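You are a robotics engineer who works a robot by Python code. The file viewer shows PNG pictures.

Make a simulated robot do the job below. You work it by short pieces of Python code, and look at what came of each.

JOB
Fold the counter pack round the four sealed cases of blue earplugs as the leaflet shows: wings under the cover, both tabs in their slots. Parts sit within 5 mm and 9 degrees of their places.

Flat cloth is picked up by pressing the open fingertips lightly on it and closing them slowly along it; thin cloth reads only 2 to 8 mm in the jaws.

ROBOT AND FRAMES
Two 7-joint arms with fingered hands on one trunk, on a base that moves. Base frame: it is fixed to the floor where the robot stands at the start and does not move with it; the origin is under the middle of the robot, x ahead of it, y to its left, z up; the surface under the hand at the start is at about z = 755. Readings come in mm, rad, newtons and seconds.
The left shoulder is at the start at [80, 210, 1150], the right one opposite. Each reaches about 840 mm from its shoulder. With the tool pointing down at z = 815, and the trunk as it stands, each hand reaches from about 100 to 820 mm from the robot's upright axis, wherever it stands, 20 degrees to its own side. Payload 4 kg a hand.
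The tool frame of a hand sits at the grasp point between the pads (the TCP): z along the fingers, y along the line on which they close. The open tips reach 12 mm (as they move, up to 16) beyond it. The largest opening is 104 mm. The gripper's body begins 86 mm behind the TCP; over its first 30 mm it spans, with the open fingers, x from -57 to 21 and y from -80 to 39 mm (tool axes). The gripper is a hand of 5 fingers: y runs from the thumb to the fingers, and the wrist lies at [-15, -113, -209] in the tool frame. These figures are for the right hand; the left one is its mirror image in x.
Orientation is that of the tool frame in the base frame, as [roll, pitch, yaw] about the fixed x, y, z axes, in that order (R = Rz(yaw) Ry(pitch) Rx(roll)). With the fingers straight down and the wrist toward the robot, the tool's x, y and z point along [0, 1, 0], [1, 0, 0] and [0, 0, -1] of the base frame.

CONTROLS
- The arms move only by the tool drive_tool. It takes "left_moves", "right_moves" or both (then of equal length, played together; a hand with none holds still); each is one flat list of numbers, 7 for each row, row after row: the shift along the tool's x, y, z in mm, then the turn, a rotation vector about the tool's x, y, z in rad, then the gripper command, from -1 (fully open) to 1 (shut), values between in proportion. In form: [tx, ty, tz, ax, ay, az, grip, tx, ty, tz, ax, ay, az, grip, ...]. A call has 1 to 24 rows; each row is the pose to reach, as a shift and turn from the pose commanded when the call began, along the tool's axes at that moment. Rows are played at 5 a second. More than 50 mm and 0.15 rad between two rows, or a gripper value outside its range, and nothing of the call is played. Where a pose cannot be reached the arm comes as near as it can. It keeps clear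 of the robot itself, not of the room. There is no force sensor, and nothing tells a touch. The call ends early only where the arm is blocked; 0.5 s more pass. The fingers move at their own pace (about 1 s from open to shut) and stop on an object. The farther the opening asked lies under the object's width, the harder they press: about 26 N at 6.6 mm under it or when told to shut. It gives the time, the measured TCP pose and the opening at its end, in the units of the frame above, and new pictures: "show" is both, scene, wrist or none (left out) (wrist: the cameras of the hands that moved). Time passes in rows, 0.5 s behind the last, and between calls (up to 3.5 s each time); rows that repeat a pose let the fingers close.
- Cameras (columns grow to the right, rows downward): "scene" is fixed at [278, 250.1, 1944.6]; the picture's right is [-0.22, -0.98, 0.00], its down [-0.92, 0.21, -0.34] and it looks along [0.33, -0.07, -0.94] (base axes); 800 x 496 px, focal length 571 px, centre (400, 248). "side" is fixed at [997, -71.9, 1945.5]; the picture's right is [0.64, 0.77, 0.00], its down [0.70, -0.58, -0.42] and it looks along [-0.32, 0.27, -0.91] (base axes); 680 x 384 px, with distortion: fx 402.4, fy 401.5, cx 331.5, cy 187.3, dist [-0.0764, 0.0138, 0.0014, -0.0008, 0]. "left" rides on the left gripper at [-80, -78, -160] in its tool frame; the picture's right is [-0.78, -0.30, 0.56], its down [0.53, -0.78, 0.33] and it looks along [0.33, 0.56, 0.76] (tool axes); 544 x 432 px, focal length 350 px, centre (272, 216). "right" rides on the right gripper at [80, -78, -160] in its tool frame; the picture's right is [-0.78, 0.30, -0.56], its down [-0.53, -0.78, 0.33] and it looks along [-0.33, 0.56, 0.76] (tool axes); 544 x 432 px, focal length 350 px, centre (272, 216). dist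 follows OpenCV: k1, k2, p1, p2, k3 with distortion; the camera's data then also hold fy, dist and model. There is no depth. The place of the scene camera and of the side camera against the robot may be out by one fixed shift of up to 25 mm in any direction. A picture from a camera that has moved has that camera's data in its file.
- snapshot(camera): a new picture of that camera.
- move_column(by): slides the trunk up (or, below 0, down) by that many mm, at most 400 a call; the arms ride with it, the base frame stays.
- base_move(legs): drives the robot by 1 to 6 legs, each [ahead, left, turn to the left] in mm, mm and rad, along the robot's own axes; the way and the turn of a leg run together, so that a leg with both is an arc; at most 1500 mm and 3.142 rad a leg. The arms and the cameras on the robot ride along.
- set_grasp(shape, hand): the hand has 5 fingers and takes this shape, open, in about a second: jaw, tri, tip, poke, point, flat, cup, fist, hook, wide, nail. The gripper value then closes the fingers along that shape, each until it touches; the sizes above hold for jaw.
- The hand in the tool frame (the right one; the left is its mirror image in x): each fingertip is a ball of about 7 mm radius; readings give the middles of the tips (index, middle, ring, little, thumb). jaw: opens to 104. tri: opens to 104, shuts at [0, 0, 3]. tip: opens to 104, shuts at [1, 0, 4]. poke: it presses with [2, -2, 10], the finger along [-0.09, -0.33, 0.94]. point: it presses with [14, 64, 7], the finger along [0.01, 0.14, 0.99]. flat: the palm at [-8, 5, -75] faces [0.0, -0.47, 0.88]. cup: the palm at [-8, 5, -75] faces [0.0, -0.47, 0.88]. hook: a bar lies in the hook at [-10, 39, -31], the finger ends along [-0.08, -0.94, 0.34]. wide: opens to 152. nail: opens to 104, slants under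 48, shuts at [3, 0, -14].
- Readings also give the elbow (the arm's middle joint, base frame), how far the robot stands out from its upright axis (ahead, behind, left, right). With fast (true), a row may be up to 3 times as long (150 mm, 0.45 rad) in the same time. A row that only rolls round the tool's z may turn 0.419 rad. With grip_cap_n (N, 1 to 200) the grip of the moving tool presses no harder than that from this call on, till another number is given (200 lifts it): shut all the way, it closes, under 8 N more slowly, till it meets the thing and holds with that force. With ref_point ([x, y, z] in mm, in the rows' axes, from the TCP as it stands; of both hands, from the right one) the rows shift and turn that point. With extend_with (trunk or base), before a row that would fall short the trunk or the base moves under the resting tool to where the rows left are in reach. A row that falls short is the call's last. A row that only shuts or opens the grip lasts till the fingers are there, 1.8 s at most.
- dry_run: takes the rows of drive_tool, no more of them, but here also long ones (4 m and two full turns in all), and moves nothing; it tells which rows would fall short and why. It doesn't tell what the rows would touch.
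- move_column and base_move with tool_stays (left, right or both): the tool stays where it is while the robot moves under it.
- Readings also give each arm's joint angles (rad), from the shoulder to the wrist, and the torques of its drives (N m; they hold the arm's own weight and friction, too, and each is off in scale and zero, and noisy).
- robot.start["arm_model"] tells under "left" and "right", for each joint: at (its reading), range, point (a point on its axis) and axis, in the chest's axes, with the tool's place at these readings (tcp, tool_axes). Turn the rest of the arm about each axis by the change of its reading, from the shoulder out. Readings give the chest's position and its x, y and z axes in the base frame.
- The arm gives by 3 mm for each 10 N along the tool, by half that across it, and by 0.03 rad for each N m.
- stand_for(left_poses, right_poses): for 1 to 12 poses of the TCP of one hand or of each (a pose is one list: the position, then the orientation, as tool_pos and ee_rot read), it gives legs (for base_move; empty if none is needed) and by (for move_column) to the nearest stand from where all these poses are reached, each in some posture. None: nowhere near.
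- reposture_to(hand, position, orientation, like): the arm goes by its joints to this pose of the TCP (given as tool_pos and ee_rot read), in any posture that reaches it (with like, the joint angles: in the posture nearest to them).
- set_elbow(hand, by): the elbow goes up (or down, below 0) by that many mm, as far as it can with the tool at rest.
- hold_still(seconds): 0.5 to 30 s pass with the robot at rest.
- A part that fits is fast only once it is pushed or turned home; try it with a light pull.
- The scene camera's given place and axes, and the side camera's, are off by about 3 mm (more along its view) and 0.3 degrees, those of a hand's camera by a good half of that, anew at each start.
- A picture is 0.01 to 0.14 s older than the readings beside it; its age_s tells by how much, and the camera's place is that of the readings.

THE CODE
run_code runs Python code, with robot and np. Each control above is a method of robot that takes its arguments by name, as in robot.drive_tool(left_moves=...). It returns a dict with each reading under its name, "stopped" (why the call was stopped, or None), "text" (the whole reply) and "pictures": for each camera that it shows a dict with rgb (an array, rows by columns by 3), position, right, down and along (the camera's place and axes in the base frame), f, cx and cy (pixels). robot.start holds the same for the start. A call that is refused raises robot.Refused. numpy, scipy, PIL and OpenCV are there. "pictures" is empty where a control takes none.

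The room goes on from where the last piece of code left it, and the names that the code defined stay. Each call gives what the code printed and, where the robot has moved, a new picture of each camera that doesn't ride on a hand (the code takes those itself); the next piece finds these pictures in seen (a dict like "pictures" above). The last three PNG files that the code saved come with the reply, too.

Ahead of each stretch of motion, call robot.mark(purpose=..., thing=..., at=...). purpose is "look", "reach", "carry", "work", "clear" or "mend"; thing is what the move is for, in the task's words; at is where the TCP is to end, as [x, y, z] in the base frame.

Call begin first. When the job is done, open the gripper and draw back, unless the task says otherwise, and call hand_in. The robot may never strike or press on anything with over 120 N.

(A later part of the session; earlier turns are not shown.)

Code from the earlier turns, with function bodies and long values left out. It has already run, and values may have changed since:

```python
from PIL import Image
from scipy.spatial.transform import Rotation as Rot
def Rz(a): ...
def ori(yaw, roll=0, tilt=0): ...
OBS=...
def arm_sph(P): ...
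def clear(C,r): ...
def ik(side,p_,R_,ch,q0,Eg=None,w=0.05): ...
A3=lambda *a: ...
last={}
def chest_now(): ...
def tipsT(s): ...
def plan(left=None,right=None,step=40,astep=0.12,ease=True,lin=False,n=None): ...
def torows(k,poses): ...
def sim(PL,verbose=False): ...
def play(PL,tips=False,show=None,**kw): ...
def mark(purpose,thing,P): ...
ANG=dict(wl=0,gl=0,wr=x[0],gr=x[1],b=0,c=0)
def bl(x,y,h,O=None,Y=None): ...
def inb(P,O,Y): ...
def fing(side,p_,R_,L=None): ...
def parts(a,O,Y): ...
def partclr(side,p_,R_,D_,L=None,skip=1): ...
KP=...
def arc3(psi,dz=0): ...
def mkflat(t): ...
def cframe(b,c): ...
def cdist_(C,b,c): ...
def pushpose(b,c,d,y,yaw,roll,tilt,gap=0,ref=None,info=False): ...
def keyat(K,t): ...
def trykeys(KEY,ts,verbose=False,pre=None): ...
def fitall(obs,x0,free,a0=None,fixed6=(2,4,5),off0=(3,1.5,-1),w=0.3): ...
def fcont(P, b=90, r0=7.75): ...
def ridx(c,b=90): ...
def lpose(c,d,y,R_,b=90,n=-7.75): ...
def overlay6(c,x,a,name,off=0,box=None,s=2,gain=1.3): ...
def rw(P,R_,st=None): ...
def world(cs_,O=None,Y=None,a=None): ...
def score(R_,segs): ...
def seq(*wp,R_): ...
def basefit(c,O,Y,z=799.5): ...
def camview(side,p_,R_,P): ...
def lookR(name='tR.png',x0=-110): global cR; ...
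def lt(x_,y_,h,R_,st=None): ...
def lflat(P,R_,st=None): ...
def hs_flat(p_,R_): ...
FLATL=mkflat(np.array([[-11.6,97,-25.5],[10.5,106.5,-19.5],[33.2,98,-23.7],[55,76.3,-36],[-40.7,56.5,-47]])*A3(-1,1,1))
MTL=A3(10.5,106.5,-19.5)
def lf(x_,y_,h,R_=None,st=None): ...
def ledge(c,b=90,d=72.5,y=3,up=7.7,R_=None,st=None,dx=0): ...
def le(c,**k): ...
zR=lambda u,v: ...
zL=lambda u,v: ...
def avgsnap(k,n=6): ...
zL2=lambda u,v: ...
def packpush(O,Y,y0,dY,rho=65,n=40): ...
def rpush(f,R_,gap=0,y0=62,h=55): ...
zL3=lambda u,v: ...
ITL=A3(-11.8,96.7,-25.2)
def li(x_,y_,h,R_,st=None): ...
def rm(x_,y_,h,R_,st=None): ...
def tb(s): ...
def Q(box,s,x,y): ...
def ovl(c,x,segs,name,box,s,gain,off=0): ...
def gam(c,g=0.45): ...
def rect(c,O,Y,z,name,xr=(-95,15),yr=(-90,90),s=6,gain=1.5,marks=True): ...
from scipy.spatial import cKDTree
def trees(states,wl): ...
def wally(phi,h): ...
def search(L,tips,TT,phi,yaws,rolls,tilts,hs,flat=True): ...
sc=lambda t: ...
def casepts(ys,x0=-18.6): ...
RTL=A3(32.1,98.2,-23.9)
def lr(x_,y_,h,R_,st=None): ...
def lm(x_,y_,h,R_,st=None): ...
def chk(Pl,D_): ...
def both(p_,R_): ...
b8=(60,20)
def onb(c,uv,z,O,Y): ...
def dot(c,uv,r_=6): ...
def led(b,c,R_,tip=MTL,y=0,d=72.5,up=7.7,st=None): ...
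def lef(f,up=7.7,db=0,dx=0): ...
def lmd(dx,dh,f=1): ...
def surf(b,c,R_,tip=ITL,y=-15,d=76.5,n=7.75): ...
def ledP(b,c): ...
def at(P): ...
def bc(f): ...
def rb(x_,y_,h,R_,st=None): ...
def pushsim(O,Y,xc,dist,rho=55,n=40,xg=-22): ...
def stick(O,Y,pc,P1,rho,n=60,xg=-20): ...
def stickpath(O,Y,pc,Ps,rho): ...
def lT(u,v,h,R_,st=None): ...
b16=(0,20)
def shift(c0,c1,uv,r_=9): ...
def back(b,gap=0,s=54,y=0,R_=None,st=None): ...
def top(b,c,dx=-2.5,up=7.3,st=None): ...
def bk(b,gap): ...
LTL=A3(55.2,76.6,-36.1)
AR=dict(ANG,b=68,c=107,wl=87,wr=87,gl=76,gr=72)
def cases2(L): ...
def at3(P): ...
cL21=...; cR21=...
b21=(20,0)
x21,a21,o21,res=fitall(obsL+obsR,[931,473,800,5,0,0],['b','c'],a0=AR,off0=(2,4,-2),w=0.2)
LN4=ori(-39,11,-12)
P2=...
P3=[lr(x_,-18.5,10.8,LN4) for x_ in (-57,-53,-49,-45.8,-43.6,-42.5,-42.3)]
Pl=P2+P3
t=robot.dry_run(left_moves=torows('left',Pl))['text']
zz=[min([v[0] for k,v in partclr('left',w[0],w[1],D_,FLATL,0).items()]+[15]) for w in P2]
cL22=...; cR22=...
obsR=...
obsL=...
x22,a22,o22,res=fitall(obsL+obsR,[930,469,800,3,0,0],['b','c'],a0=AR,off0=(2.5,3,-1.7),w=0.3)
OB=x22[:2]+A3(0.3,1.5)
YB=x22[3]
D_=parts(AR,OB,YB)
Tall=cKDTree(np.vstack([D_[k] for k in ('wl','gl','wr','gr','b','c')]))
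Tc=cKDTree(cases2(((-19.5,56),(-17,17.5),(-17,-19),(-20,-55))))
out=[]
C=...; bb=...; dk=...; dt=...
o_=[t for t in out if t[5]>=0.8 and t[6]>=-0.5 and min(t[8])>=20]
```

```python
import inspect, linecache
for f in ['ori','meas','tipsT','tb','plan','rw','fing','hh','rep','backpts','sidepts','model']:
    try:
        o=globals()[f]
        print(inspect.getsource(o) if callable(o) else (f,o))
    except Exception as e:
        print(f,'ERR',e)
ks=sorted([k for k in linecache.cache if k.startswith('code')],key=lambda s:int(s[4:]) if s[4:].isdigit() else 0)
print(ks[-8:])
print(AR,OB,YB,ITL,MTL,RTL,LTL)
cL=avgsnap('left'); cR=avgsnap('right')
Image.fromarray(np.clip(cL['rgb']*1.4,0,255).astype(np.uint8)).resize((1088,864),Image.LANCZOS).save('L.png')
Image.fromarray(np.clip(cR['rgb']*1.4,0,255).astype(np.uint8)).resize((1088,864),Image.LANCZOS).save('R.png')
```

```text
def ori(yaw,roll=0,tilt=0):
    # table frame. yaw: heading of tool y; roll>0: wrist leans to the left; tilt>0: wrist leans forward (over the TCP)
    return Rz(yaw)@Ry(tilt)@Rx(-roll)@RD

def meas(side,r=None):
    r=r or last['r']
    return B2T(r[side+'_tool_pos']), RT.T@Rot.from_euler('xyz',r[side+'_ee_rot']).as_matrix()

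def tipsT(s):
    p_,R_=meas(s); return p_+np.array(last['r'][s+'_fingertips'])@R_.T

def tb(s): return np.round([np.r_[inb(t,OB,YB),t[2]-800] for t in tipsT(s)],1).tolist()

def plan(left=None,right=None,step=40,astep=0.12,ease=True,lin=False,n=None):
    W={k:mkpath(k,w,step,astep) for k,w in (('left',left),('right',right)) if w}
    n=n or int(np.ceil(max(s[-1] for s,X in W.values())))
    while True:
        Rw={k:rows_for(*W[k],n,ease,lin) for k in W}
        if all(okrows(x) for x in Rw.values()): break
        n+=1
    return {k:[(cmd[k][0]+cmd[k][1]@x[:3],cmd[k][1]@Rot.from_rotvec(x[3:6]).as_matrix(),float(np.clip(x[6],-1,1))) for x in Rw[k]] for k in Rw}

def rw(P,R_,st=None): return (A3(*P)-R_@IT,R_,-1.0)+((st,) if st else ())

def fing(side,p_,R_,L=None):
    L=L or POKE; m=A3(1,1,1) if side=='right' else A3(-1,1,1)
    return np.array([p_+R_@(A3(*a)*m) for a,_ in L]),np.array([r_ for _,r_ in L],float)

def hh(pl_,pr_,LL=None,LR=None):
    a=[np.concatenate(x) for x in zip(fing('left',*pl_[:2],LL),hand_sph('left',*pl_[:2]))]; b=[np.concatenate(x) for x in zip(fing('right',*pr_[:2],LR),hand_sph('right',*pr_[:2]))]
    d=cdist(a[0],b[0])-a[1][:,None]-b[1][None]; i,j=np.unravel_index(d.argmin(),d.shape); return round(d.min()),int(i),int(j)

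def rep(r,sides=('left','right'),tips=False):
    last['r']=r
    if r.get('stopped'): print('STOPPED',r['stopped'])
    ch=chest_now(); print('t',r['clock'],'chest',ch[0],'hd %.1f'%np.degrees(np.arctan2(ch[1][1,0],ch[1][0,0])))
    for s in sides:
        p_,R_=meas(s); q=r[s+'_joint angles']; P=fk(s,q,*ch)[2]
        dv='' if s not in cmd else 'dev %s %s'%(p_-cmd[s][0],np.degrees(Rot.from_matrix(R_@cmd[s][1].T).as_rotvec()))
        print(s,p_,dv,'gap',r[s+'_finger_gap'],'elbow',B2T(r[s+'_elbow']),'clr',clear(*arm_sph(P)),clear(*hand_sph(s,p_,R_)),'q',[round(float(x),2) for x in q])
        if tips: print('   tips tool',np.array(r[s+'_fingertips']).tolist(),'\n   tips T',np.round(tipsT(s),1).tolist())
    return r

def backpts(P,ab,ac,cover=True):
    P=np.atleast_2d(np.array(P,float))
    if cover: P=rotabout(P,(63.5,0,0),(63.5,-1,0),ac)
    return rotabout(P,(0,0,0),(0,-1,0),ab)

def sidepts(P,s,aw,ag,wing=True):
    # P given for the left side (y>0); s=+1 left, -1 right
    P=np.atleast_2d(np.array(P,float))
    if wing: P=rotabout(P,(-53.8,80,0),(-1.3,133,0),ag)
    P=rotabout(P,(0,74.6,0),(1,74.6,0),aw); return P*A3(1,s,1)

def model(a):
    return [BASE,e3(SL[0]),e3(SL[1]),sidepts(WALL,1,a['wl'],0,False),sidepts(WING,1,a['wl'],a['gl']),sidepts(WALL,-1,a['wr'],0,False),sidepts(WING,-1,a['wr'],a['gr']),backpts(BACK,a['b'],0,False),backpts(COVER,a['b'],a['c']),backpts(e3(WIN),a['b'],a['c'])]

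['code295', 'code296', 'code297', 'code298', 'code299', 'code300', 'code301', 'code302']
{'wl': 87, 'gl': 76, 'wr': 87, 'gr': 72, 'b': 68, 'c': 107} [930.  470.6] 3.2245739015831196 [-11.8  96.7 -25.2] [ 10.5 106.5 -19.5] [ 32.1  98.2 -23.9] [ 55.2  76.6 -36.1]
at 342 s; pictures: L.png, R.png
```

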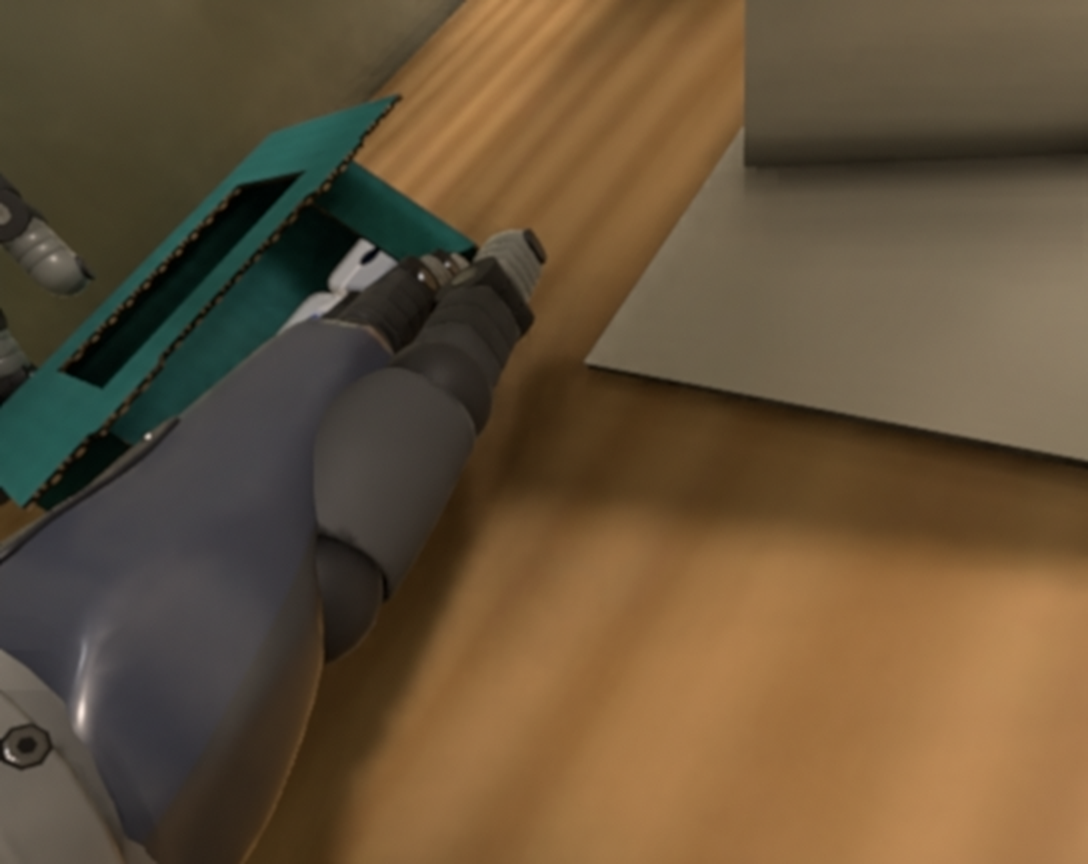

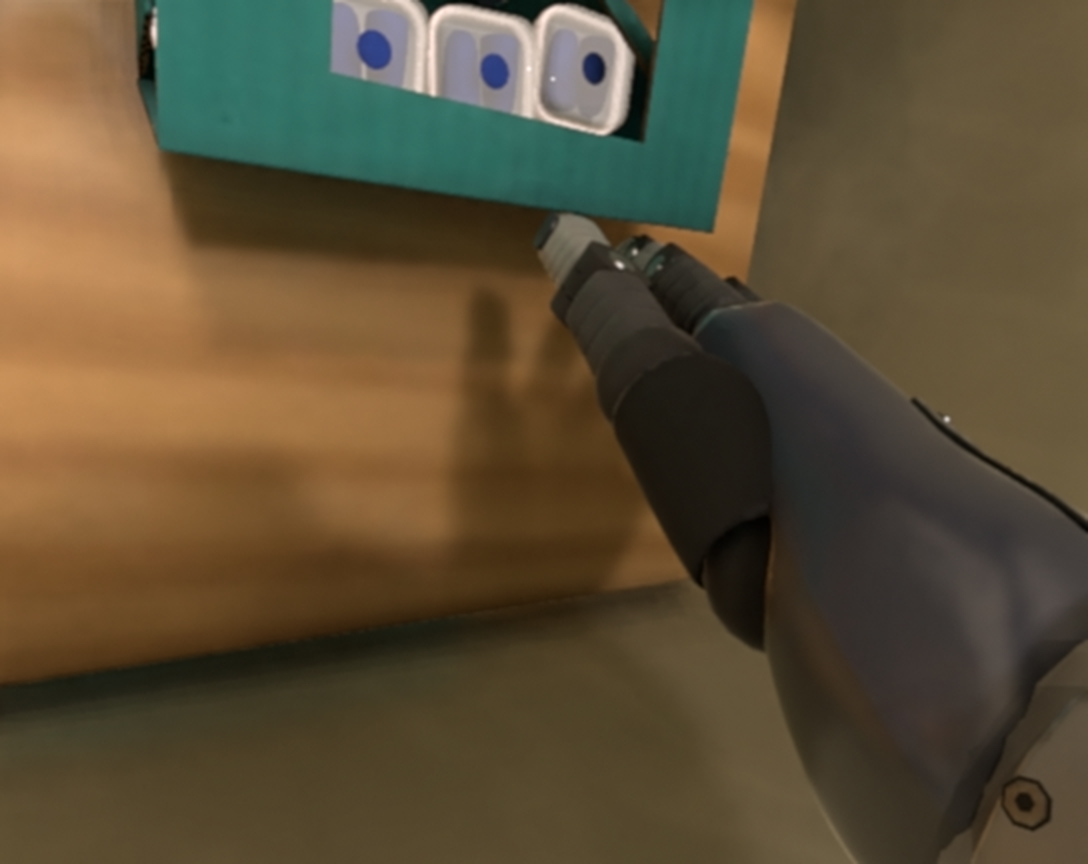

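```python
print([ (i,np.round(a,1).tolist(),r_) for i,(a,r_) in enumerate(FLATL) if i in (0,1,2,3,4,5,6,14,28,29,30,31,32,33,42,43,44,45,46,47)])
print(tb('left'))
rect(cR,x22[:2],x22[3],817,'rc23.png',xr=(-55,5),yr=(-50,80),s=9,gain=1.1)
D_=parts(AR,OB,YB); Tall=cKDTree(np.vstack([D_[k] for k in ('wl','gl','wr','gr','b','c')]))
Tc=cKDTree(cases2(((-20,56),(-17,17.5),(-16,-19),(-18,-55)))); out=[]
for yl in (36,38,40,42):
  xe=-29.35-np.sqrt(15**2-(46.6-yl)**2)
  for hl in (8.5,10.5,12.5):
    for yaw in range(-48,-25,3):
      for roll in range(4,44,4):
        for tilt in range(-24,20,4):
            R_=ori(yaw,roll,tilt); da=(99,)
            p_=bl(xe,yl,hl)-R_@LTL; C,rr=fing('left',p_,R_,FLATL)
            dt=np.delete(C[:,2]-rr-800,42).min()
            if dt<0.8: continue
            dk=np.delete(Tc.query(C)[0]-rr,[42,43]).min()
            if dk<-0.5: continue
            bb=both(p_,R_)
            if min(bb)<20: continue
            for xr_ in (xe,xe-5,xe-10):
                p_=bl(xr_,yl,hl)-R_@LTL; C,rr=fing('left',p_,R_,FLATL); d=Tall.query(C)[0]-rr-0.75; da=min(da,(round(float(d.min()),1),int(d.argmin()),round(xr_)))
            out.append((yl,hl,yaw,roll,tilt,round(float(dt),1),round(float(dk),1),da,bb,round(xe,1)))
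for yl in (36,38,40,42):
    o_=[t for t in out if t[0]==yl]; o_.sort(key=lambda t:-t[7][0]); [print('c1',t) for t in o_[:5]]
```

```text
[(0, [11.6, 97.0, -25.5], np.float64(7.0)), (1, [11.2, 91.5, -28.6], np.float64(7.3076923076923075)), (2, [10.9, 86.1, -31.7], np.float64(7.615384615384615)), (3, [10.5, 80.6, -34.8], np.float64(7.923076923076923)), (4, [10.2, 75.2, -38.0], np.float64(8.23076923076923)), (5, [9.8, 69.7, -41.1], np.float64(8.538461538461538)), (6, [9.5, 64.2, -44.2], np.float64(8.846153846153847)), (14, [-10.5, 106.5, -19.5], np.float64(7.0)), (28, [-33.2, 98.0, -23.7], np.float64(7.0)), (29, [-32.8, 92.3, -27.3], np.float64(7.3076923076923075)), (30, [-32.4, 86.6, -30.8], np.float64(7.615384615384615)), (31, [-32.0, 80.9, -34.4], np.float64(7.923076923076923)), (32, [-31.6, 75.2, -37.9], np.float64(8.23076923076923)), (33, [-31.2, 69.5, -41.5], np.float64(8.538461538461538)), (42, [-55.0, 76.3, -36.0], np.float64(7.0)), (43, [-54.1, 71.0, -39.6], np.float64(7.363636363636363)), (44, [-53.2, 65.7, -43.3], np.float64(7.7272727272727275)), (45, [-52.3, 60.4, -46.9], np.float64(8.09090909090909)), (46, [-51.4, 55.1, -50.5], np.float64(8.454545454545455)), (47, [-50.5, 49.8, -54.2], np.float64(8.818181818181818))]
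[[-73.6, -47.3, 19.8], [-50.3, -38.5, 13.8], [-40.9, -15.9, 13.1], [-43.5, 18.4, 16.1], [-123.4, -35.0, 39.5]]
c1 (40, 12.5, -39, 4, -16, 0.8, -0.3, (-7.1, 44, -43), [70, 20], np.float64(-42.8))
c1 (40, 12.5, -36, 12, -8, 1.0, -0.2, (-7.3, 44, -43), [68, 21], np.float64(-42.8))
c1 (42, 12.5, -33, 16, -4, 1.2, -0.4, (-6.8, 44, -44), [63, 24], np.float64(-43.6))
c1 (42, 12.5, -33, 20, 0, 1.4, -0.0, (-7.0, 44, -44), [66, 20], np.float64(-43.6))
c1 (42, 12.5, -36, 8, -12, 0.9, -0.2, (-7.1, 44, -44), [66, 23], np.float64(-43.6))
at 342 s; pictures: rc23.png
```

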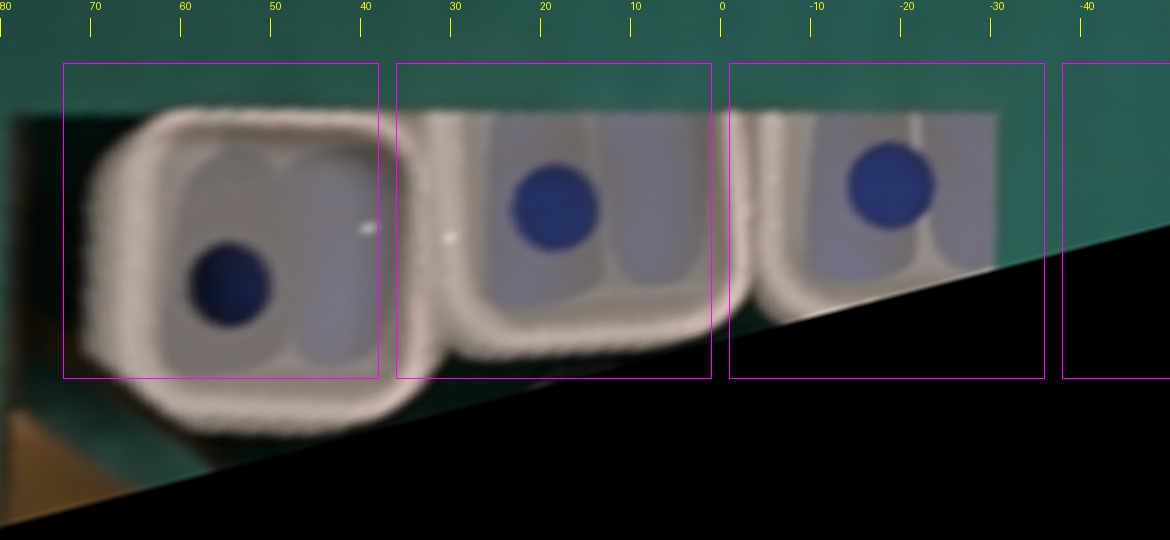

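```python
rng=np.random.default_rng(1); out=[]
Tc=cKDTree(cases2(((-20,56),(-17,17.5),(-16,-19),(-18,-55))))
import time; t0=time.time()
while time.time()-t0<50:
    f_,TP,i0=(('r',RTL,28),('l',LTL,42))[rng.integers(2)]
    yl=rng.uniform(37,43); hl=rng.uniform(8.5,14); yaw=rng.uniform(-35,35); roll=rng.uniform(0,70); tilt=rng.uniform(-25,35)
    xe=-29.35-np.sqrt(15**2-(46.6-yl)**2); R_=ori(yaw,roll,tilt)
    p_=bl(xe,yl,hl)-R_@TP; C,rr=fing('left',p_,R_,FLATL); dt=np.delete(C[:,2]-rr-800,i0).min()
    if dt<0.8: continue
    dk=np.delete(Tc.query(C)[0]-rr,[i0,i0+1]).min()
    if dk<0: continue
    da=(99,)
    for xr_ in (xe,xe-5,xe-10):
        p2=bl(xr_,yl,hl)-R_@TP; C,rr=fing('left',p2,R_,FLATL); d=Tall.query(C)[0]-rr-0.75; da=min(da,(round(float(d.min()),1),int(d.argmin()),round(xr_)))
    if da[0]<-2.5: continue
    bb=both(p_,R_); cl=clear(*hs_flat(p_,R_))
    if cl[0]<18: continue
    out.append((f_,round(yl,1),round(hl,1),round(yaw),round(roll),round(tilt),round(float(dt),1),round(float(dk),1),da,bb,cl,round(float(xe),1),round(np.degrees(Rot.from_matrix(R_@LN4.T).magnitude()))))
print(len(out)); out.sort(key=lambda t:-(min(t[8][0],2)+0.6*t[1]))
for t in out[:25]: print(t)
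```

```text
72
('l', 42.6, 9.0, 0, 46, -25, 2.3, 0.3, (-0.7, 44, -44), [52, 42], (42, 'wallL', 0), -43.8, 44)
('l', 43.0, 9.3, 9, 51, -24, 2.4, 2.5, (-1.1, 0, -54), [35, 66], (35, 'K', 8), -43.9, 52)
('l', 40.4, 8.9, 2, 49, -24, 2.1, 1.4, (0.3, 44, -43), [50, 47], (47, 'wallL', 0), -43.0, 48)
('l', 42.1, 9.6, -1, 47, -25, 2.8, 1.4, (-1.0, 44, -44), [56, 39], (39, 'wallL', 0), -43.7, 45)
('l', 39.1, 9.2, 8, 47, -21, 2.8, 0.2, (0.7, 44, -42), [20, 79], (20, 'K', 8), -42.3, 51)
('l', 37.7, 8.8, 5, 49, -24, 2.1, 1.0, (1.5, 0, -51), [34, 64], (34, 'K', 8), -41.4, 49)
('l', 42.5, 9.1, -3, 48, -22, 2.6, 0.9, (-1.5, 44, -44), [70, 25], (25, 'wallL', 0), -43.8, 44)
('l', 40.7, 10.2, 8, 49, -23, 3.5, 2.3, (-0.5, 44, -43), [31, 69], (31, 'K', 8), -43.2, 51)
('l', 42.9, 10.1, -1, 46, -23, 3.6, 0.9, (-2.0, 44, -44), [53, 42], (42, 'wallL', 0), -43.9, 44)
('l', 42.9, 10.7, 31, 70, -2, 5.4, 3.6, (-2.0, 7, -54), [31, 112], (31, 'K', 8), -43.9, 84)
('l', 42.6, 10.4, 4, 44, -22, 4.1, 0.4, (-1.9, 44, -44), [32, 64], (32, 'K', 8), -43.8, 46)
('l', 40.1, 9.3, 10, 50, -21, 2.9, 1.4, (-0.6, 2, -48), [24, 78], (24, 'K', 8), -42.9, 54)
('r', 42.3, 8.7, -18, 5, -18, 1.8, 2.3, (-2.1, 30, -44), [26, 62], (26, 'K', 8), -43.7, 24)
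('l', 41.9, 12.6, 27, 68, -6, 7.0, 6.7, (-2.0, 6, -54), [35, 101], (35, 'K', 8), -43.6, 78)
('l', 40.8, 10.4, 0, 44, -24, 3.7, 1.0, (-1.4, 44, -43), [44, 50], (44, 'K', 8), -43.2, 44)
('l', 41.9, 11.4, 6, 46, -21, 5.0, 2.3, (-2.2, 44, -44), [28, 70], (28, 'K', 8), -43.6, 49)
('l', 42.2, 13.0, 27, 66, -3, 7.8, 5.1, (-2.4, 44, -44), [30, 103], (30, 'K', 8), -43.7, 78)
('l', 41.8, 9.7, 7, 52, -19, 3.4, 2.1, (-2.2, 1, -54), [43, 59], (43, 'K', 8), -43.6, 53)
('l', 41.8, 10.3, 5, 50, -18, 4.2, 1.8, (-2.2, 44, -44), [45, 55], (45, 'K', 8), -43.6, 51)
('l', 38.9, 9.8, 2, 47, -21, 3.4, 0.9, (-0.5, 44, -42), [42, 54], (42, 'K', 8), -42.2, 47)
('l', 40.9, 12.3, 8, 46, -24, 5.7, 3.3, (-1.8, 44, -43), [20, 78], (20, 'K', 8), -43.2, 50)
('l', 41.8, 11.9, 7, 47, -22, 5.5, 3.0, (-2.4, 44, -44), [27, 71], (27, 'K', 8), -43.6, 49)
('l', 39.1, 10.9, 2, 45, -24, 4.2, 2.1, (-0.8, 44, -42), [36, 59], (36, 'K', 8), -42.3, 46)
('l', 41.1, 9.3, -1, 53, -20, 2.8, 2.1, (-2.0, 0, -53), [74, 25], (25, 'wallL', 0), -43.3, 48)
('l', 40.1, 9.8, 4, 51, -19, 3.5, 1.7, (-1.4, 3, -43), [48, 52], (48, 'K', 8), -42.9, 50)
at 342 s; pictures: none, as the robot has not moved
```

```python
print(OBS.keys())
ch=chest_now(); ql=np.array(last['r']['left_joint angles'])
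def ev(f_,yl,hl,yaw,roll,tilt,arm=False):
    TP,i0={'r':(RTL,28),'l':(LTL,42)}[f_]
    xe=-29.35-np.sqrt(15**2-(46.6-yl)**2); R_=ori(yaw,roll,tilt)
    p_=bl(xe,yl,hl)-R_@TP; C,rr=fing('left',p_,R_,FLATL); dt=np.delete(C[:,2]-rr-800,i0).min()
    dk=np.delete(Tc.query(C)[0]-rr,[i0,i0+1]).min(); da=(99,)
    for xr_ in (xe,xe-3,xe-6,xe-10):
        p2=bl(xr_,yl,hl)-R_@TP; C,rr=fing('left',p2,R_,FLATL); d=Tall.query(C)[0]-rr-0.75; da=min(da,(round(float(d.min()),1),int(d.argmin()),round(xr_)))
    Ch,rh=hs_flat(p_,R_); ht=(Ch[:,2]-rh-799).min()
    o=[round(float(dt),1),round(float(dk),1),da,both(p_,R_),round(float(ht),1),round(float(xe),1)]
    if arm:
        q,e,P=ik('left',p_,R_,ch,ql); Ca,ra=arm_sph(P); o+=[round(e,1),clear(Ca,ra),round(float((Ca[:,2]-ra-799).min())),np.round(q,2).tolist()]
    return o
print('now',ev('r',36,12,-39,11,-12,True)); print(ev('r',36,12,-24,6,6,True))
for f_,rg in (('r',((-26,-10),(0,14),(-24,-6))),('l',((-8,12),(38,54),(-28,-14)))):
    out=[]; t0=time.time()
    while time.time()-t0<18:
        a_=(f_,round(rng.uniform(38.5,42),1),round(rng.uniform(8.7,10.5),1),*[round(rng.uniform(*g)) for g in rg]); o=ev(*a_)
        if o[0]>=1.2 and o[1]>=0 and min(o[3])>=22 and o[4]>=10: out.append((a_,o))
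    out.sort(key=lambda t:-(t[1][2][0]+0.3*t[0][1])); print(len(out))
    for a_,o in out[:7]: print(a_,ev(*a_,True))
```

```text
dict_keys(['K', 'C', 'Ks1', 'Ks2', 'wallB', 'wallL', 'door', 'wallR'])
now [6.5, -3.1, (-7.3, 31, -40), [111, -22], 9.6, -40.0, np.float64(0.1), (-20, 'wallL', 13), 100, [0.07, 0.34, 0.54, 0.41, 0.69, -1.17, -2.11]]
[2.0, 1.6, (-2.0, 30, -43), [23, 67], 37.0, -40.0, np.float64(0.1), (69, 'wallL', 13), 170, [-0.4, -0.02, 0.38, 1.08, 0.65, -0.87, -1.23]]
383
('r', 38.9, 8.9, -16, 9, -10) [2.4, 0.3, (-2.8, 30, -42), [23, 66], 10.0, -42.2, np.float64(0.1), (68, 'wallL', 13), 106, [-0.32, -0.05, 0.41, 0.84, 1.26, -0.75, -1.79]]
('r', 41.4, 9.0, -13, 12, -9) [3.5, 0.4, (-3.7, 30, -43), [22, 67], 11.1, -43.4, np.float64(0.1), (69, 'wallL', 13), 109, [-0.32, -0.06, 0.39, 0.86, 1.25, -0.75, -1.69]]
('r', 40.8, 9.0, -13, 13, -9) [3.9, 0.3, (-3.6, 30, -43), [24, 64], 10.9, -43.2, np.float64(0.1), (66, 'wallL', 13), 109, [-0.32, -0.05, 0.41, 0.85, 1.24, -0.77, -1.68]]
('r', 39.1, 9.1, -16, 9, -10) [2.6, 0.4, (-3.1, 30, -42), [23, 66], 10.2, -42.3, np.float64(0.1), (68, 'wallL', 13), 106, [-0.32, -0.05, 0.41, 0.84, 1.26, -0.75, -1.78]]
('r', 41.8, 9.1, -15, 14, -9) [3.9, 1.6, (-4.0, 30, -44), [35, 52], 10.8, -43.6, np.float64(0.1), (54, 'wallL', 13), 109, [-0.32, -0.01, 0.48, 0.82, 1.18, -0.84, -1.7]]
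('r', 41.4, 8.8, -14, 13, -8) [3.5, 0.9, (-3.9, 30, -43), [27, 61], 12.2, -43.4, np.float64(0.1), (62, 'wallL', 13), 113, [-0.32, -0.04, 0.42, 0.86, 1.18, -0.79, -1.65]]
('r', 39.6, 8.9, -15, 10, -8) [2.5, 0.3, (-3.4, 30, -43), [22, 68], 12.9, -42.6, np.float64(0.1), (69, 'wallL', 13), 114, [-0.32, -0.06, 0.39, 0.88, 1.2, -0.73, -1.67]]
0
at 342 s; pictures: none, as the robot has not moved
```

```python
LN5=ori(-24,7,5)
print(ev('r',36,11.5,-24,7,5,True))
Pl=plan(left=[lr(-51,-16,12,ori(-38,11,-10),8),lr(-60,-2,14,ori(-34,10,-6),14),lr(-62,20,14,ori(-28,8,1),16),lr(-57,33,12.5,LN5,10),lr(-51,35,11.5,LN5,6)])['left']
D_=parts(AR,OB,YB); D_.pop('base'); D_['cases']=cases2(((-26.9,54.5),(-18.3,18.4),(-15.7,-19),(-19,-55.5))); chk(Pl,D_); sim({'left':Pl})
print([round(float((lambda C,rr:(C[:,2]-rr-800).min())(*fing('left',w[0],w[1],FLATL))),1) for w in Pl])
t=robot.dry_run(left_moves=torows('left',Pl))['text']; print(t[:30])
```

```text
[2.0, 1.5, (-2.6, 31, -40), [27, 63], 35.0, -40.0, np.float64(0.1), (64, 'wallL', 13), 166, [-0.4, -0.02, 0.4, 1.06, 0.68, -0.88, -1.27]]
[-56. -40.  13.] {'gl': (14, 46), 'gr': (4, 14), 'cases': (5, 42)} (35, 'wallL', 0) 84
[-62. -35.  14.] {'gr': (10, 14), 'cases': (13, 42)} (39, 'wallL', 0) 88
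[-67. -19.  14.] {'gl': (10, 42)} (48, 'wallL', 0) 92
[-65.  -1.  12.] {'gl': (10, 42)} (41, 'K', 8) 91
[-58.  11.  10.] {'wl': (15, 42), 'gl': (6, 29), 'cases': (7, 28)} (32, 'K', 8) 85
[-54.  12.   9.] {'wl': (11, 42), 'gl': (3, 30), 'cases': (2, 28)} (30, 'K', 8) 81
sim left 6 rows arm (36, 'wallL', 13, 0) hand (30, 'K', 8, 5) err 0.0 elbow [ 465.5  459.9 1151.2] [-0.42, -0.05, 0.41, 1.08, 0.7, -0.87, -1.27]
[4.0, 5.2, 6.8, 5.2, 2.8, 2.0]
every row is in reach
left fin
at 342 s; pictures: scene, side
```

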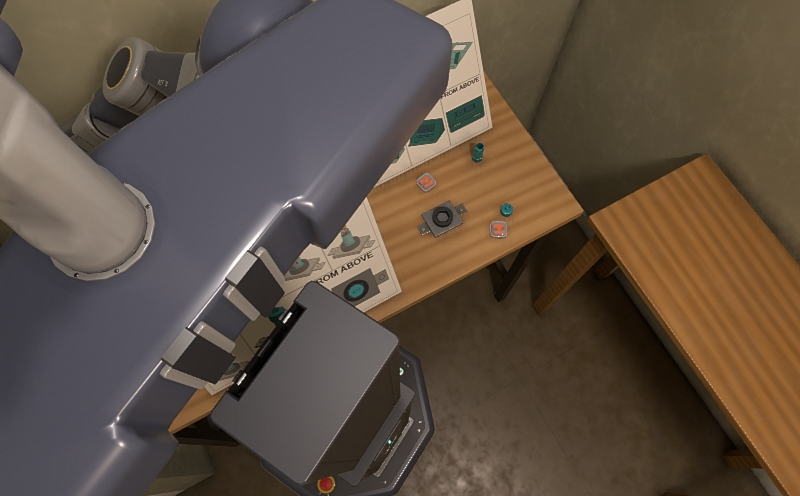

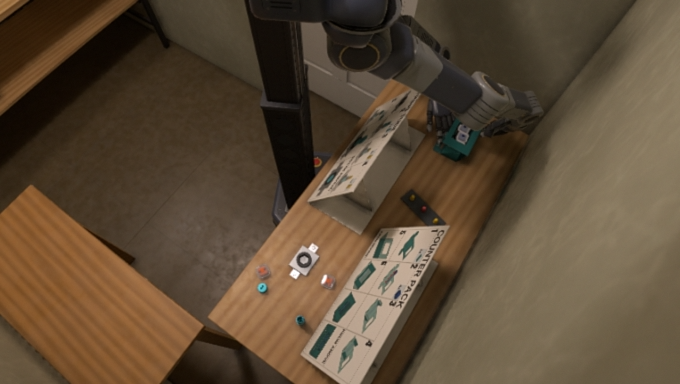

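```python
LN5=ori(-23,9,4)
print(ev('r',36,11.5,-23,9,4,True))
Pl=plan(left=[lr(-51,-16,12,ori(-38,11,-10),7),lr(-60,-2,14,ori(-34,10,-6),12),lr(-62,20,14,ori(-28,9,0),14),lr(-57,33,12.5,LN5,9),lr(-51,35,11.5,LN5,6)])['left']
chk(Pl,D_); dts=[round(float((lambda C,rr:(C[:,2]-rr-800).min())(*fing('left',w[0],w[1],FLATL))),1) for w in Pl]; print(dts)
t=robot.dry_run(left_moves=torows('left',Pl))['text']; print(t[:30])
if t.startswith('every') and min(dts)>2 and min(clear(*hs_flat(*w[:2]))[0] for w in Pl)>24:
    mark('mend','cases of blue earplugs',Pl[-1][0])
    r=play({'left':Pl}); print(tb('left'))
    cL23=avgsnap('left',4); cR23=avgsnap('right',4)
    overlay6(gam(cL23,0.6),x22,a22,'L23o.png',o22,(60,20,380,300),3.6,1.2); overlay6(gam(cR23,0.6),x22,a22,'R23o.png',0,(20,0,440,200),2.8,1.2)
```

```text
[3.0, 1.0, (-3.0, 42, -40), [29, 58], 33.3, -40.0, np.float64(0.1), (60, 'wallL', 13), 162, [-0.39, -0.01, 0.41, 1.03, 0.72, -0.89, -1.29]]
[-55. -40.  13.] {'gl': (14, 46), 'gr': (3, 14), 'cases': (4, 42)} (34, 'wallL', 0) 83
[-59. -38.  13.] {'gr': (6, 14), 'cases': (9, 42)} (37, 'wallL', 0) 87
[-65. -30.  14.] {'gl': (15, 43)} (42, 'wallL', 0) 90
[-68. -13.  14.] {'gl': (9, 42)} (49, 'wallL', 0) 92
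[-63.   4.  12.] {'gl': (9, 42), 'cases': (14, 28)} (39, 'K', 8) 90
[-58.  11.  11.] {'wl': (14, 42), 'gl': (5, 29), 'cases': (6, 28)} (34, 'K', 8) 85
[-53.  12.  10.] {'wl': (10, 42), 'gl': (3, 30), 'cases': (2, 28)} (33, 'K', 8) 81
[3.8, 4.6, 6.0, 6.8, 5.1, 3.7, 3.0]
every row is in reach
left fin
["left joints allow a turn about the tool's z of: [1.396, -0.524]"]
t 343.7 chest [ 529.5  248.6 1449.8] hd 28.2
left [771.4 511.  799.7] dev [-0.4  2.2 -0.1] [-0.1 -0.1 -0.1] gap 96.0 elbow [ 464.9  460.3 1153. ] clr (60, 'wallL', 13) (35, 'K', 8) q [-0.43, -0.05, 0.45, 1.06, 0.74, -0.89, -1.3]
[[-72.0, -1.4, 18.0], [-53.6, 14.5, 10.0], [-50.6, 38.6, 12.3], [-60.9, 69.9, 22.8], [-117.4, -7.2, 48.6]]
at 344 s; pictures: scene, side, L23o.png, R23o.png
```

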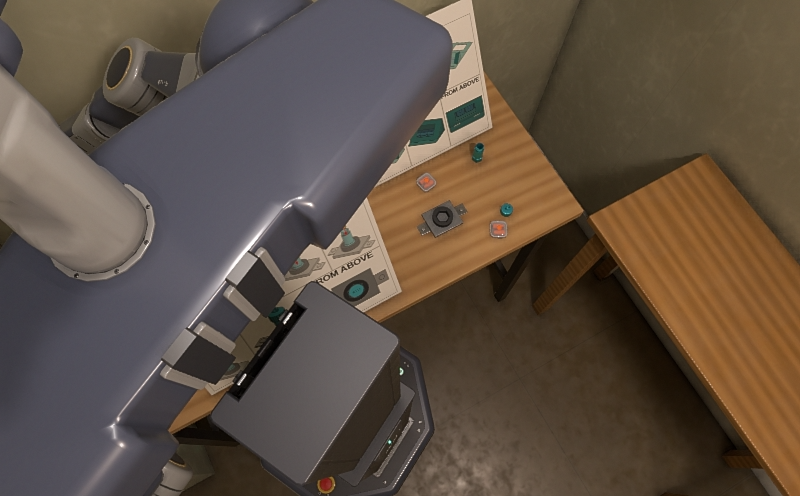

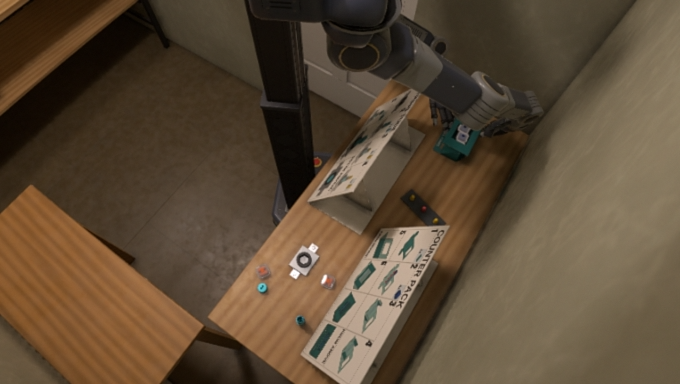

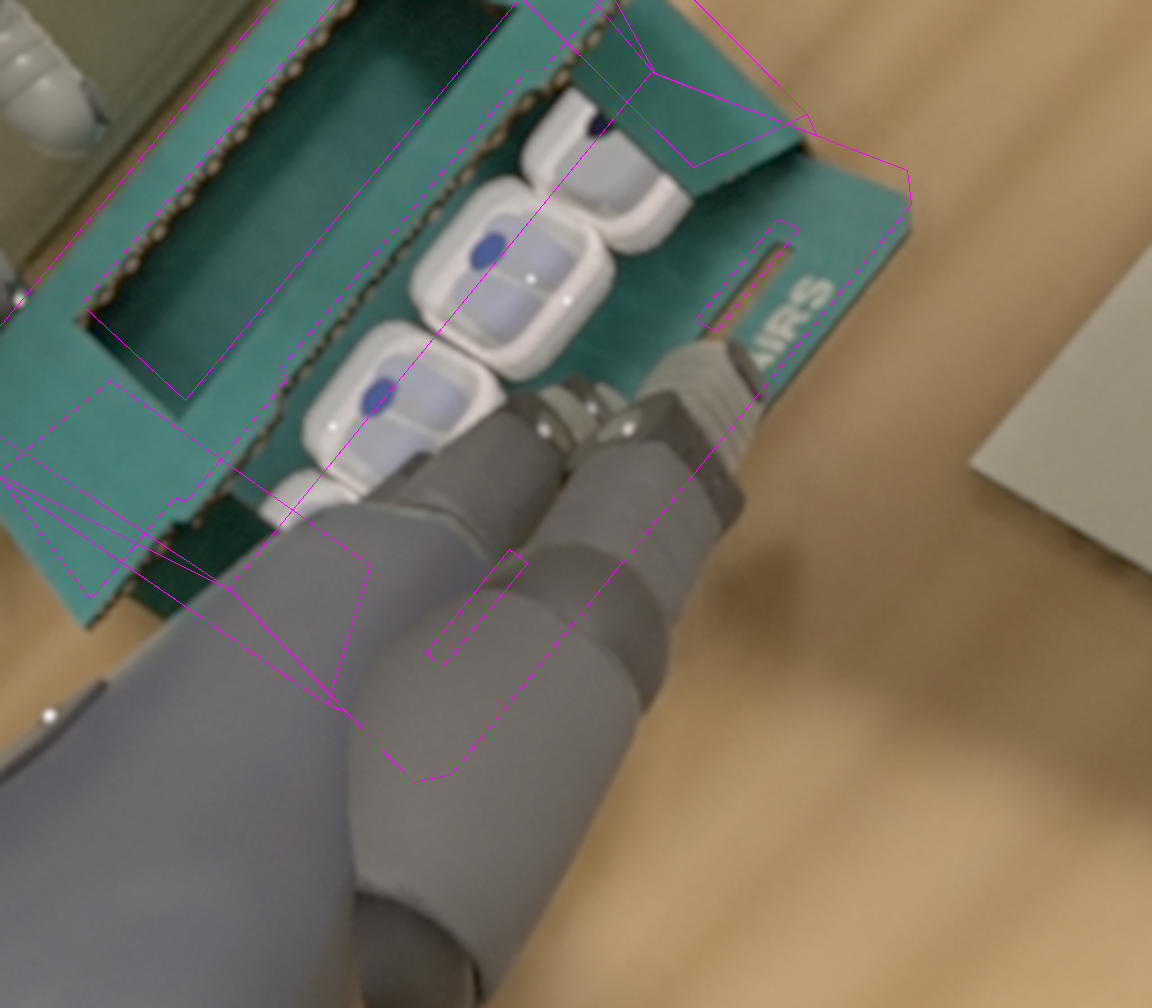

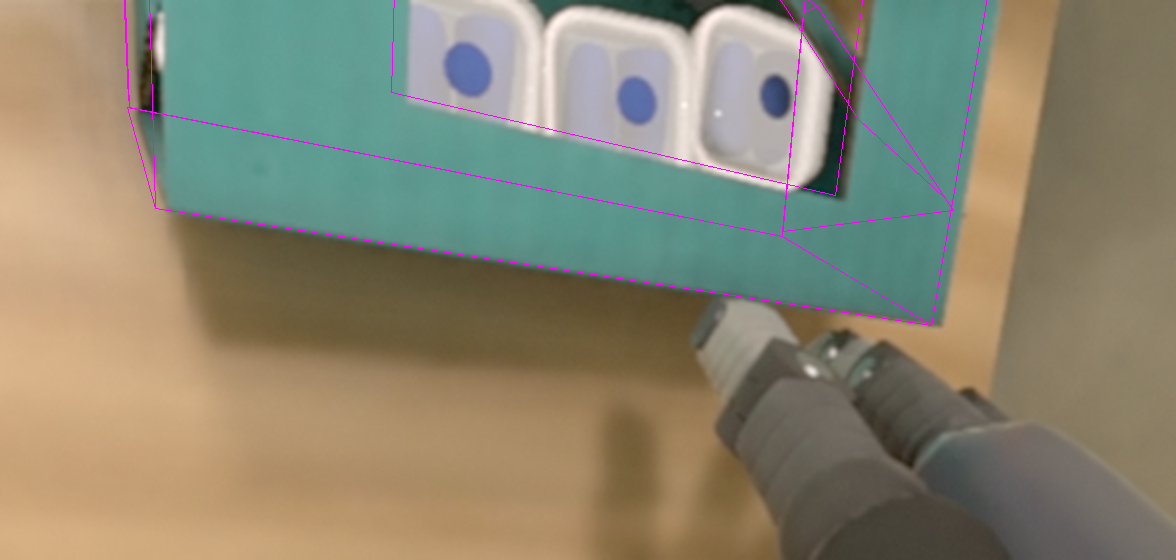

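```python
print(list(KP.keys()))
obsL=[('L',cL23,k,Q(b8,3.6,*v)) for k,v in dict(cL=(88,628),wfL=(181,415),wnL=(77,321),bFR1=(912,228),bFR2=(906,196),rnear=(695,197),sRfr=(795,250)).items()]
print(b8)
x23,a23,o23,res=fitall(obsL+obsR,[930,469,800,3,0,0],['b','c','gr'],a0=AR,off0=(2.5,3,-1.7),w=0.1); print(x23,a23,o23,res)
overlay6(gam(cL23,0.6),x23,a23,'L23o.png',o23,(60,20,380,300),3.6,1.2)
OL=x23[:2]+o23[:2]
print([np.round(np.r_[inb(t,OL,x23[3]),t[2]-800-o23[2]],1).tolist() for t in tipsT('left')])
for uv in ((488,251),(379,398),(600,124)): print(onb(cL23,Q(b8,3.6,*uv),817+o23[2],OL,x23[3]))
rect(cL23,OL,x23[3],817+o23[2],'rc23L.png',gain=1.2)
```

```text
['sRfr', 'sRbr', 'sRbl', 'sRfl', 'sLbr', 'sLfl', 'sLfr', 'sLbl', 'rtop', 'ltop', 'rtip', 'ltip', 'rnear', 'lnear', 'hR', 'hL', 'cL', 'cR', 'wnL', 'wnR', 'wfL', 'wfR', 'tL', 'tR', 'bFR1', 'bFR2', 'bFL1', 'bFL2']
(60, 20)
[929.7 469.1 800.    3.2   0.    0. ] {'wl': 87, 'gl': 76, 'wr': 87, 'gr': 75.8, 'b': 68.6, 'c': 107.6} [ 2.6  4.3 -3.5] [1.  2.9 1.8 0.3 0.9 1.5 1.  0.9 1.8 2.  0.1 0.5]
[[-74.5, -4.2, 21.5], [-56.1, 11.8, 13.4], [-53.2, 35.9, 15.8], [-63.5, 67.2, 26.3], [-119.9, -9.9, 52.1]]
[-15.1 -19.3]
[-18.1  18.4]
[-17.  -54.1]
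at 344 s; pictures: L23o.png, rc23L.png
```

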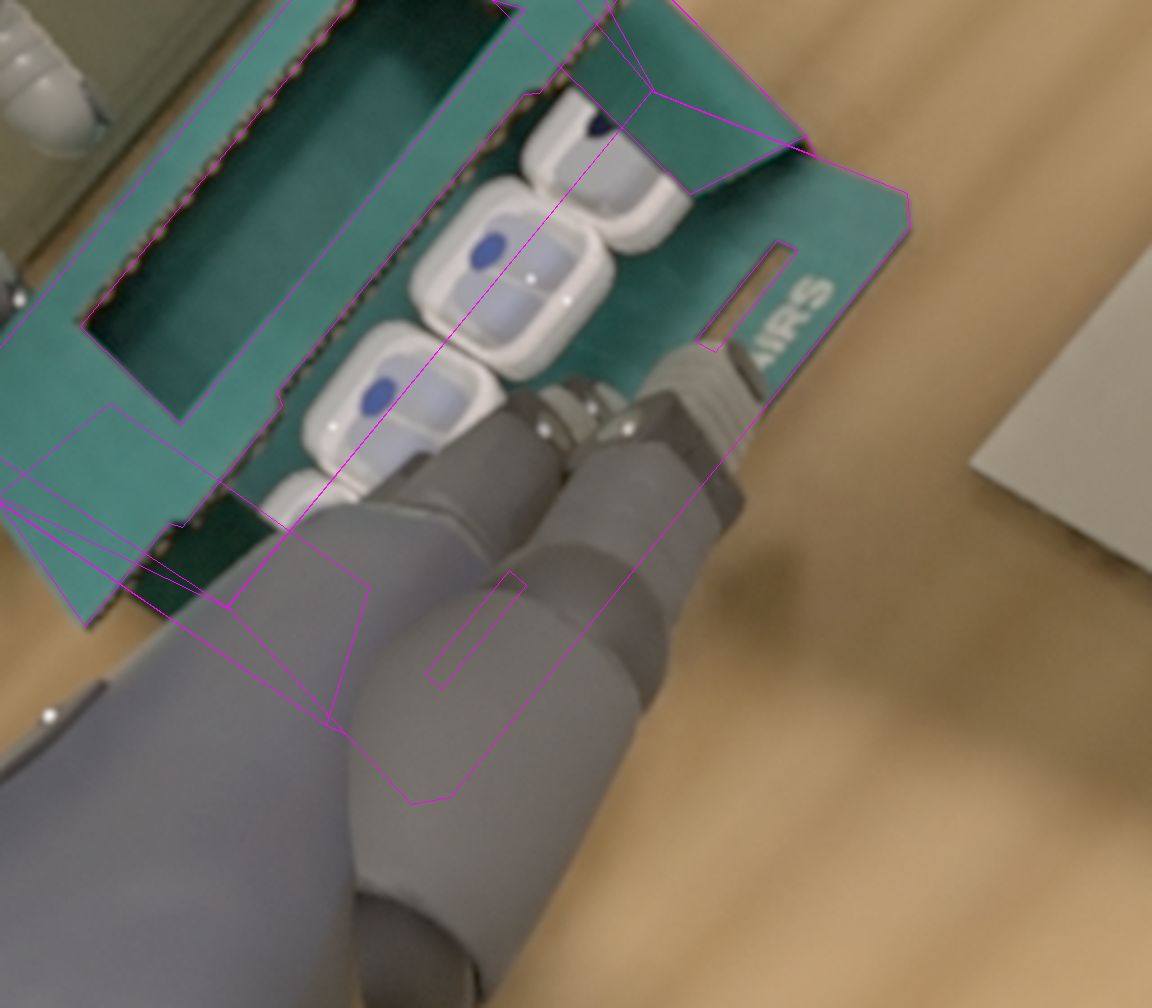

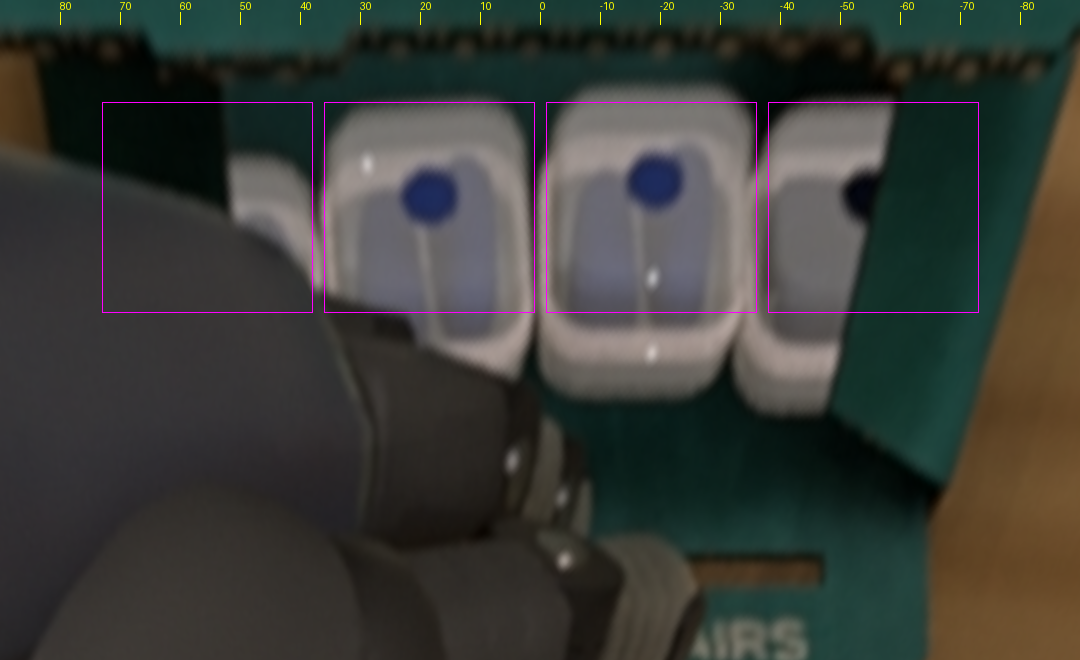

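```python
LN6=ori(-23,7.5,6)
def slerpR(A,B,f): return Rot.from_rotvec(f*Rot.from_matrix(B@A.T).as_rotvec()).as_matrix()@A
Pl=[lr(x_,y_,11.5,slerpR(LN5,LN6,f)) for x_,y_,f in ((-49,35,0.25),(-46.5,35,0.55),(-44,35.2,0.85),(-41.8,35.5,1),(-40.2,35.8,1),(-39.6,36,1))]
chk(Pl,D_); t=robot.dry_run(left_moves=torows('left',Pl))['text']; print(t[:30])
if t.startswith('every') and min(clear(*hs_flat(*w[:2]))[0] for w in Pl)>20:
    mark('mend','cases of blue earplugs',Pl[-1][0])
    r=play({'left':Pl}); print(tb('left'))
    cL24=avgsnap('left',4); cR24=avgsnap('right',4)
    overlay6(gam(cL24,0.6),x23,a23,'L24o.png',o23,(60,20,380,300),3.6,1.2); overlay6(gam(cR24,0.6),x23,a23,'R24o.png',0,(20,0,440,200),2.8,1.2)
    rect(cR24,x22[:2],x22[3],817,'rc24.png',xr=(-55,5),yr=(-50,80),s=9,gain=1.1)
```

```text
[-51.  12.  10.] {'wl': (10, 42), 'gl': (1, 30), 'cases': (1, 28)} (30, 'K', 8) 79
[-49.  12.   9.] {'wl': (8, 42), 'gl': (0, 30), 'cases': (-1, 28)} (27, 'K', 8) 77
[-46.  12.   9.] {'wl': (7, 42), 'gl': (-1, 30), 'c': (15, 48), 'cases': (-3, 28)} (25, 'K', 8) 75
[-44.  12.   9.] {'wl': (6, 42), 'gl': (-1, 30), 'c': (13, 49), 'cases': (-5, 28)} (23, 'K', 8) 73
[-43.  12.   9.] {'wl': (5, 42), 'gl': (-1, 42), 'c': (12, 49), 'cases': (-5, 28)} (23, 'K', 8) 71
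[-42.  13.   9.] {'wl': (5, 42), 'gl': (-2, 31), 'c': (12, 49), 'cases': (-6, 28)} (23, 'K', 8) 71
every row is in reach
left fin
["left joints allow a turn about the tool's z of: [1.396, -0.524]"]
t 345.4 chest [ 529.5  248.5 1449.8] hd 28.2
left [782.3 512.5 802.3] dev [-0.6  1.4 -0.1] [-0.3 -0.2 -0. ] gap 96.0 elbow [ 471.3  460.3 1151.6] clr (65, 'wallL', 13) (26, 'K', 8) q [-0.44, -0.02, 0.44, 1.07, 0.67, -0.89, -1.22]
[[-60.8, -1.2, 17.3], [-42.5, 14.9, 9.5], [-39.5, 39.0, 12.6], [-49.4, 69.9, 24.4], [-105.6, -8.0, 48.4]]
at 345 s; pictures: scene, side, L24o.png, R24o.png, rc24.png
```

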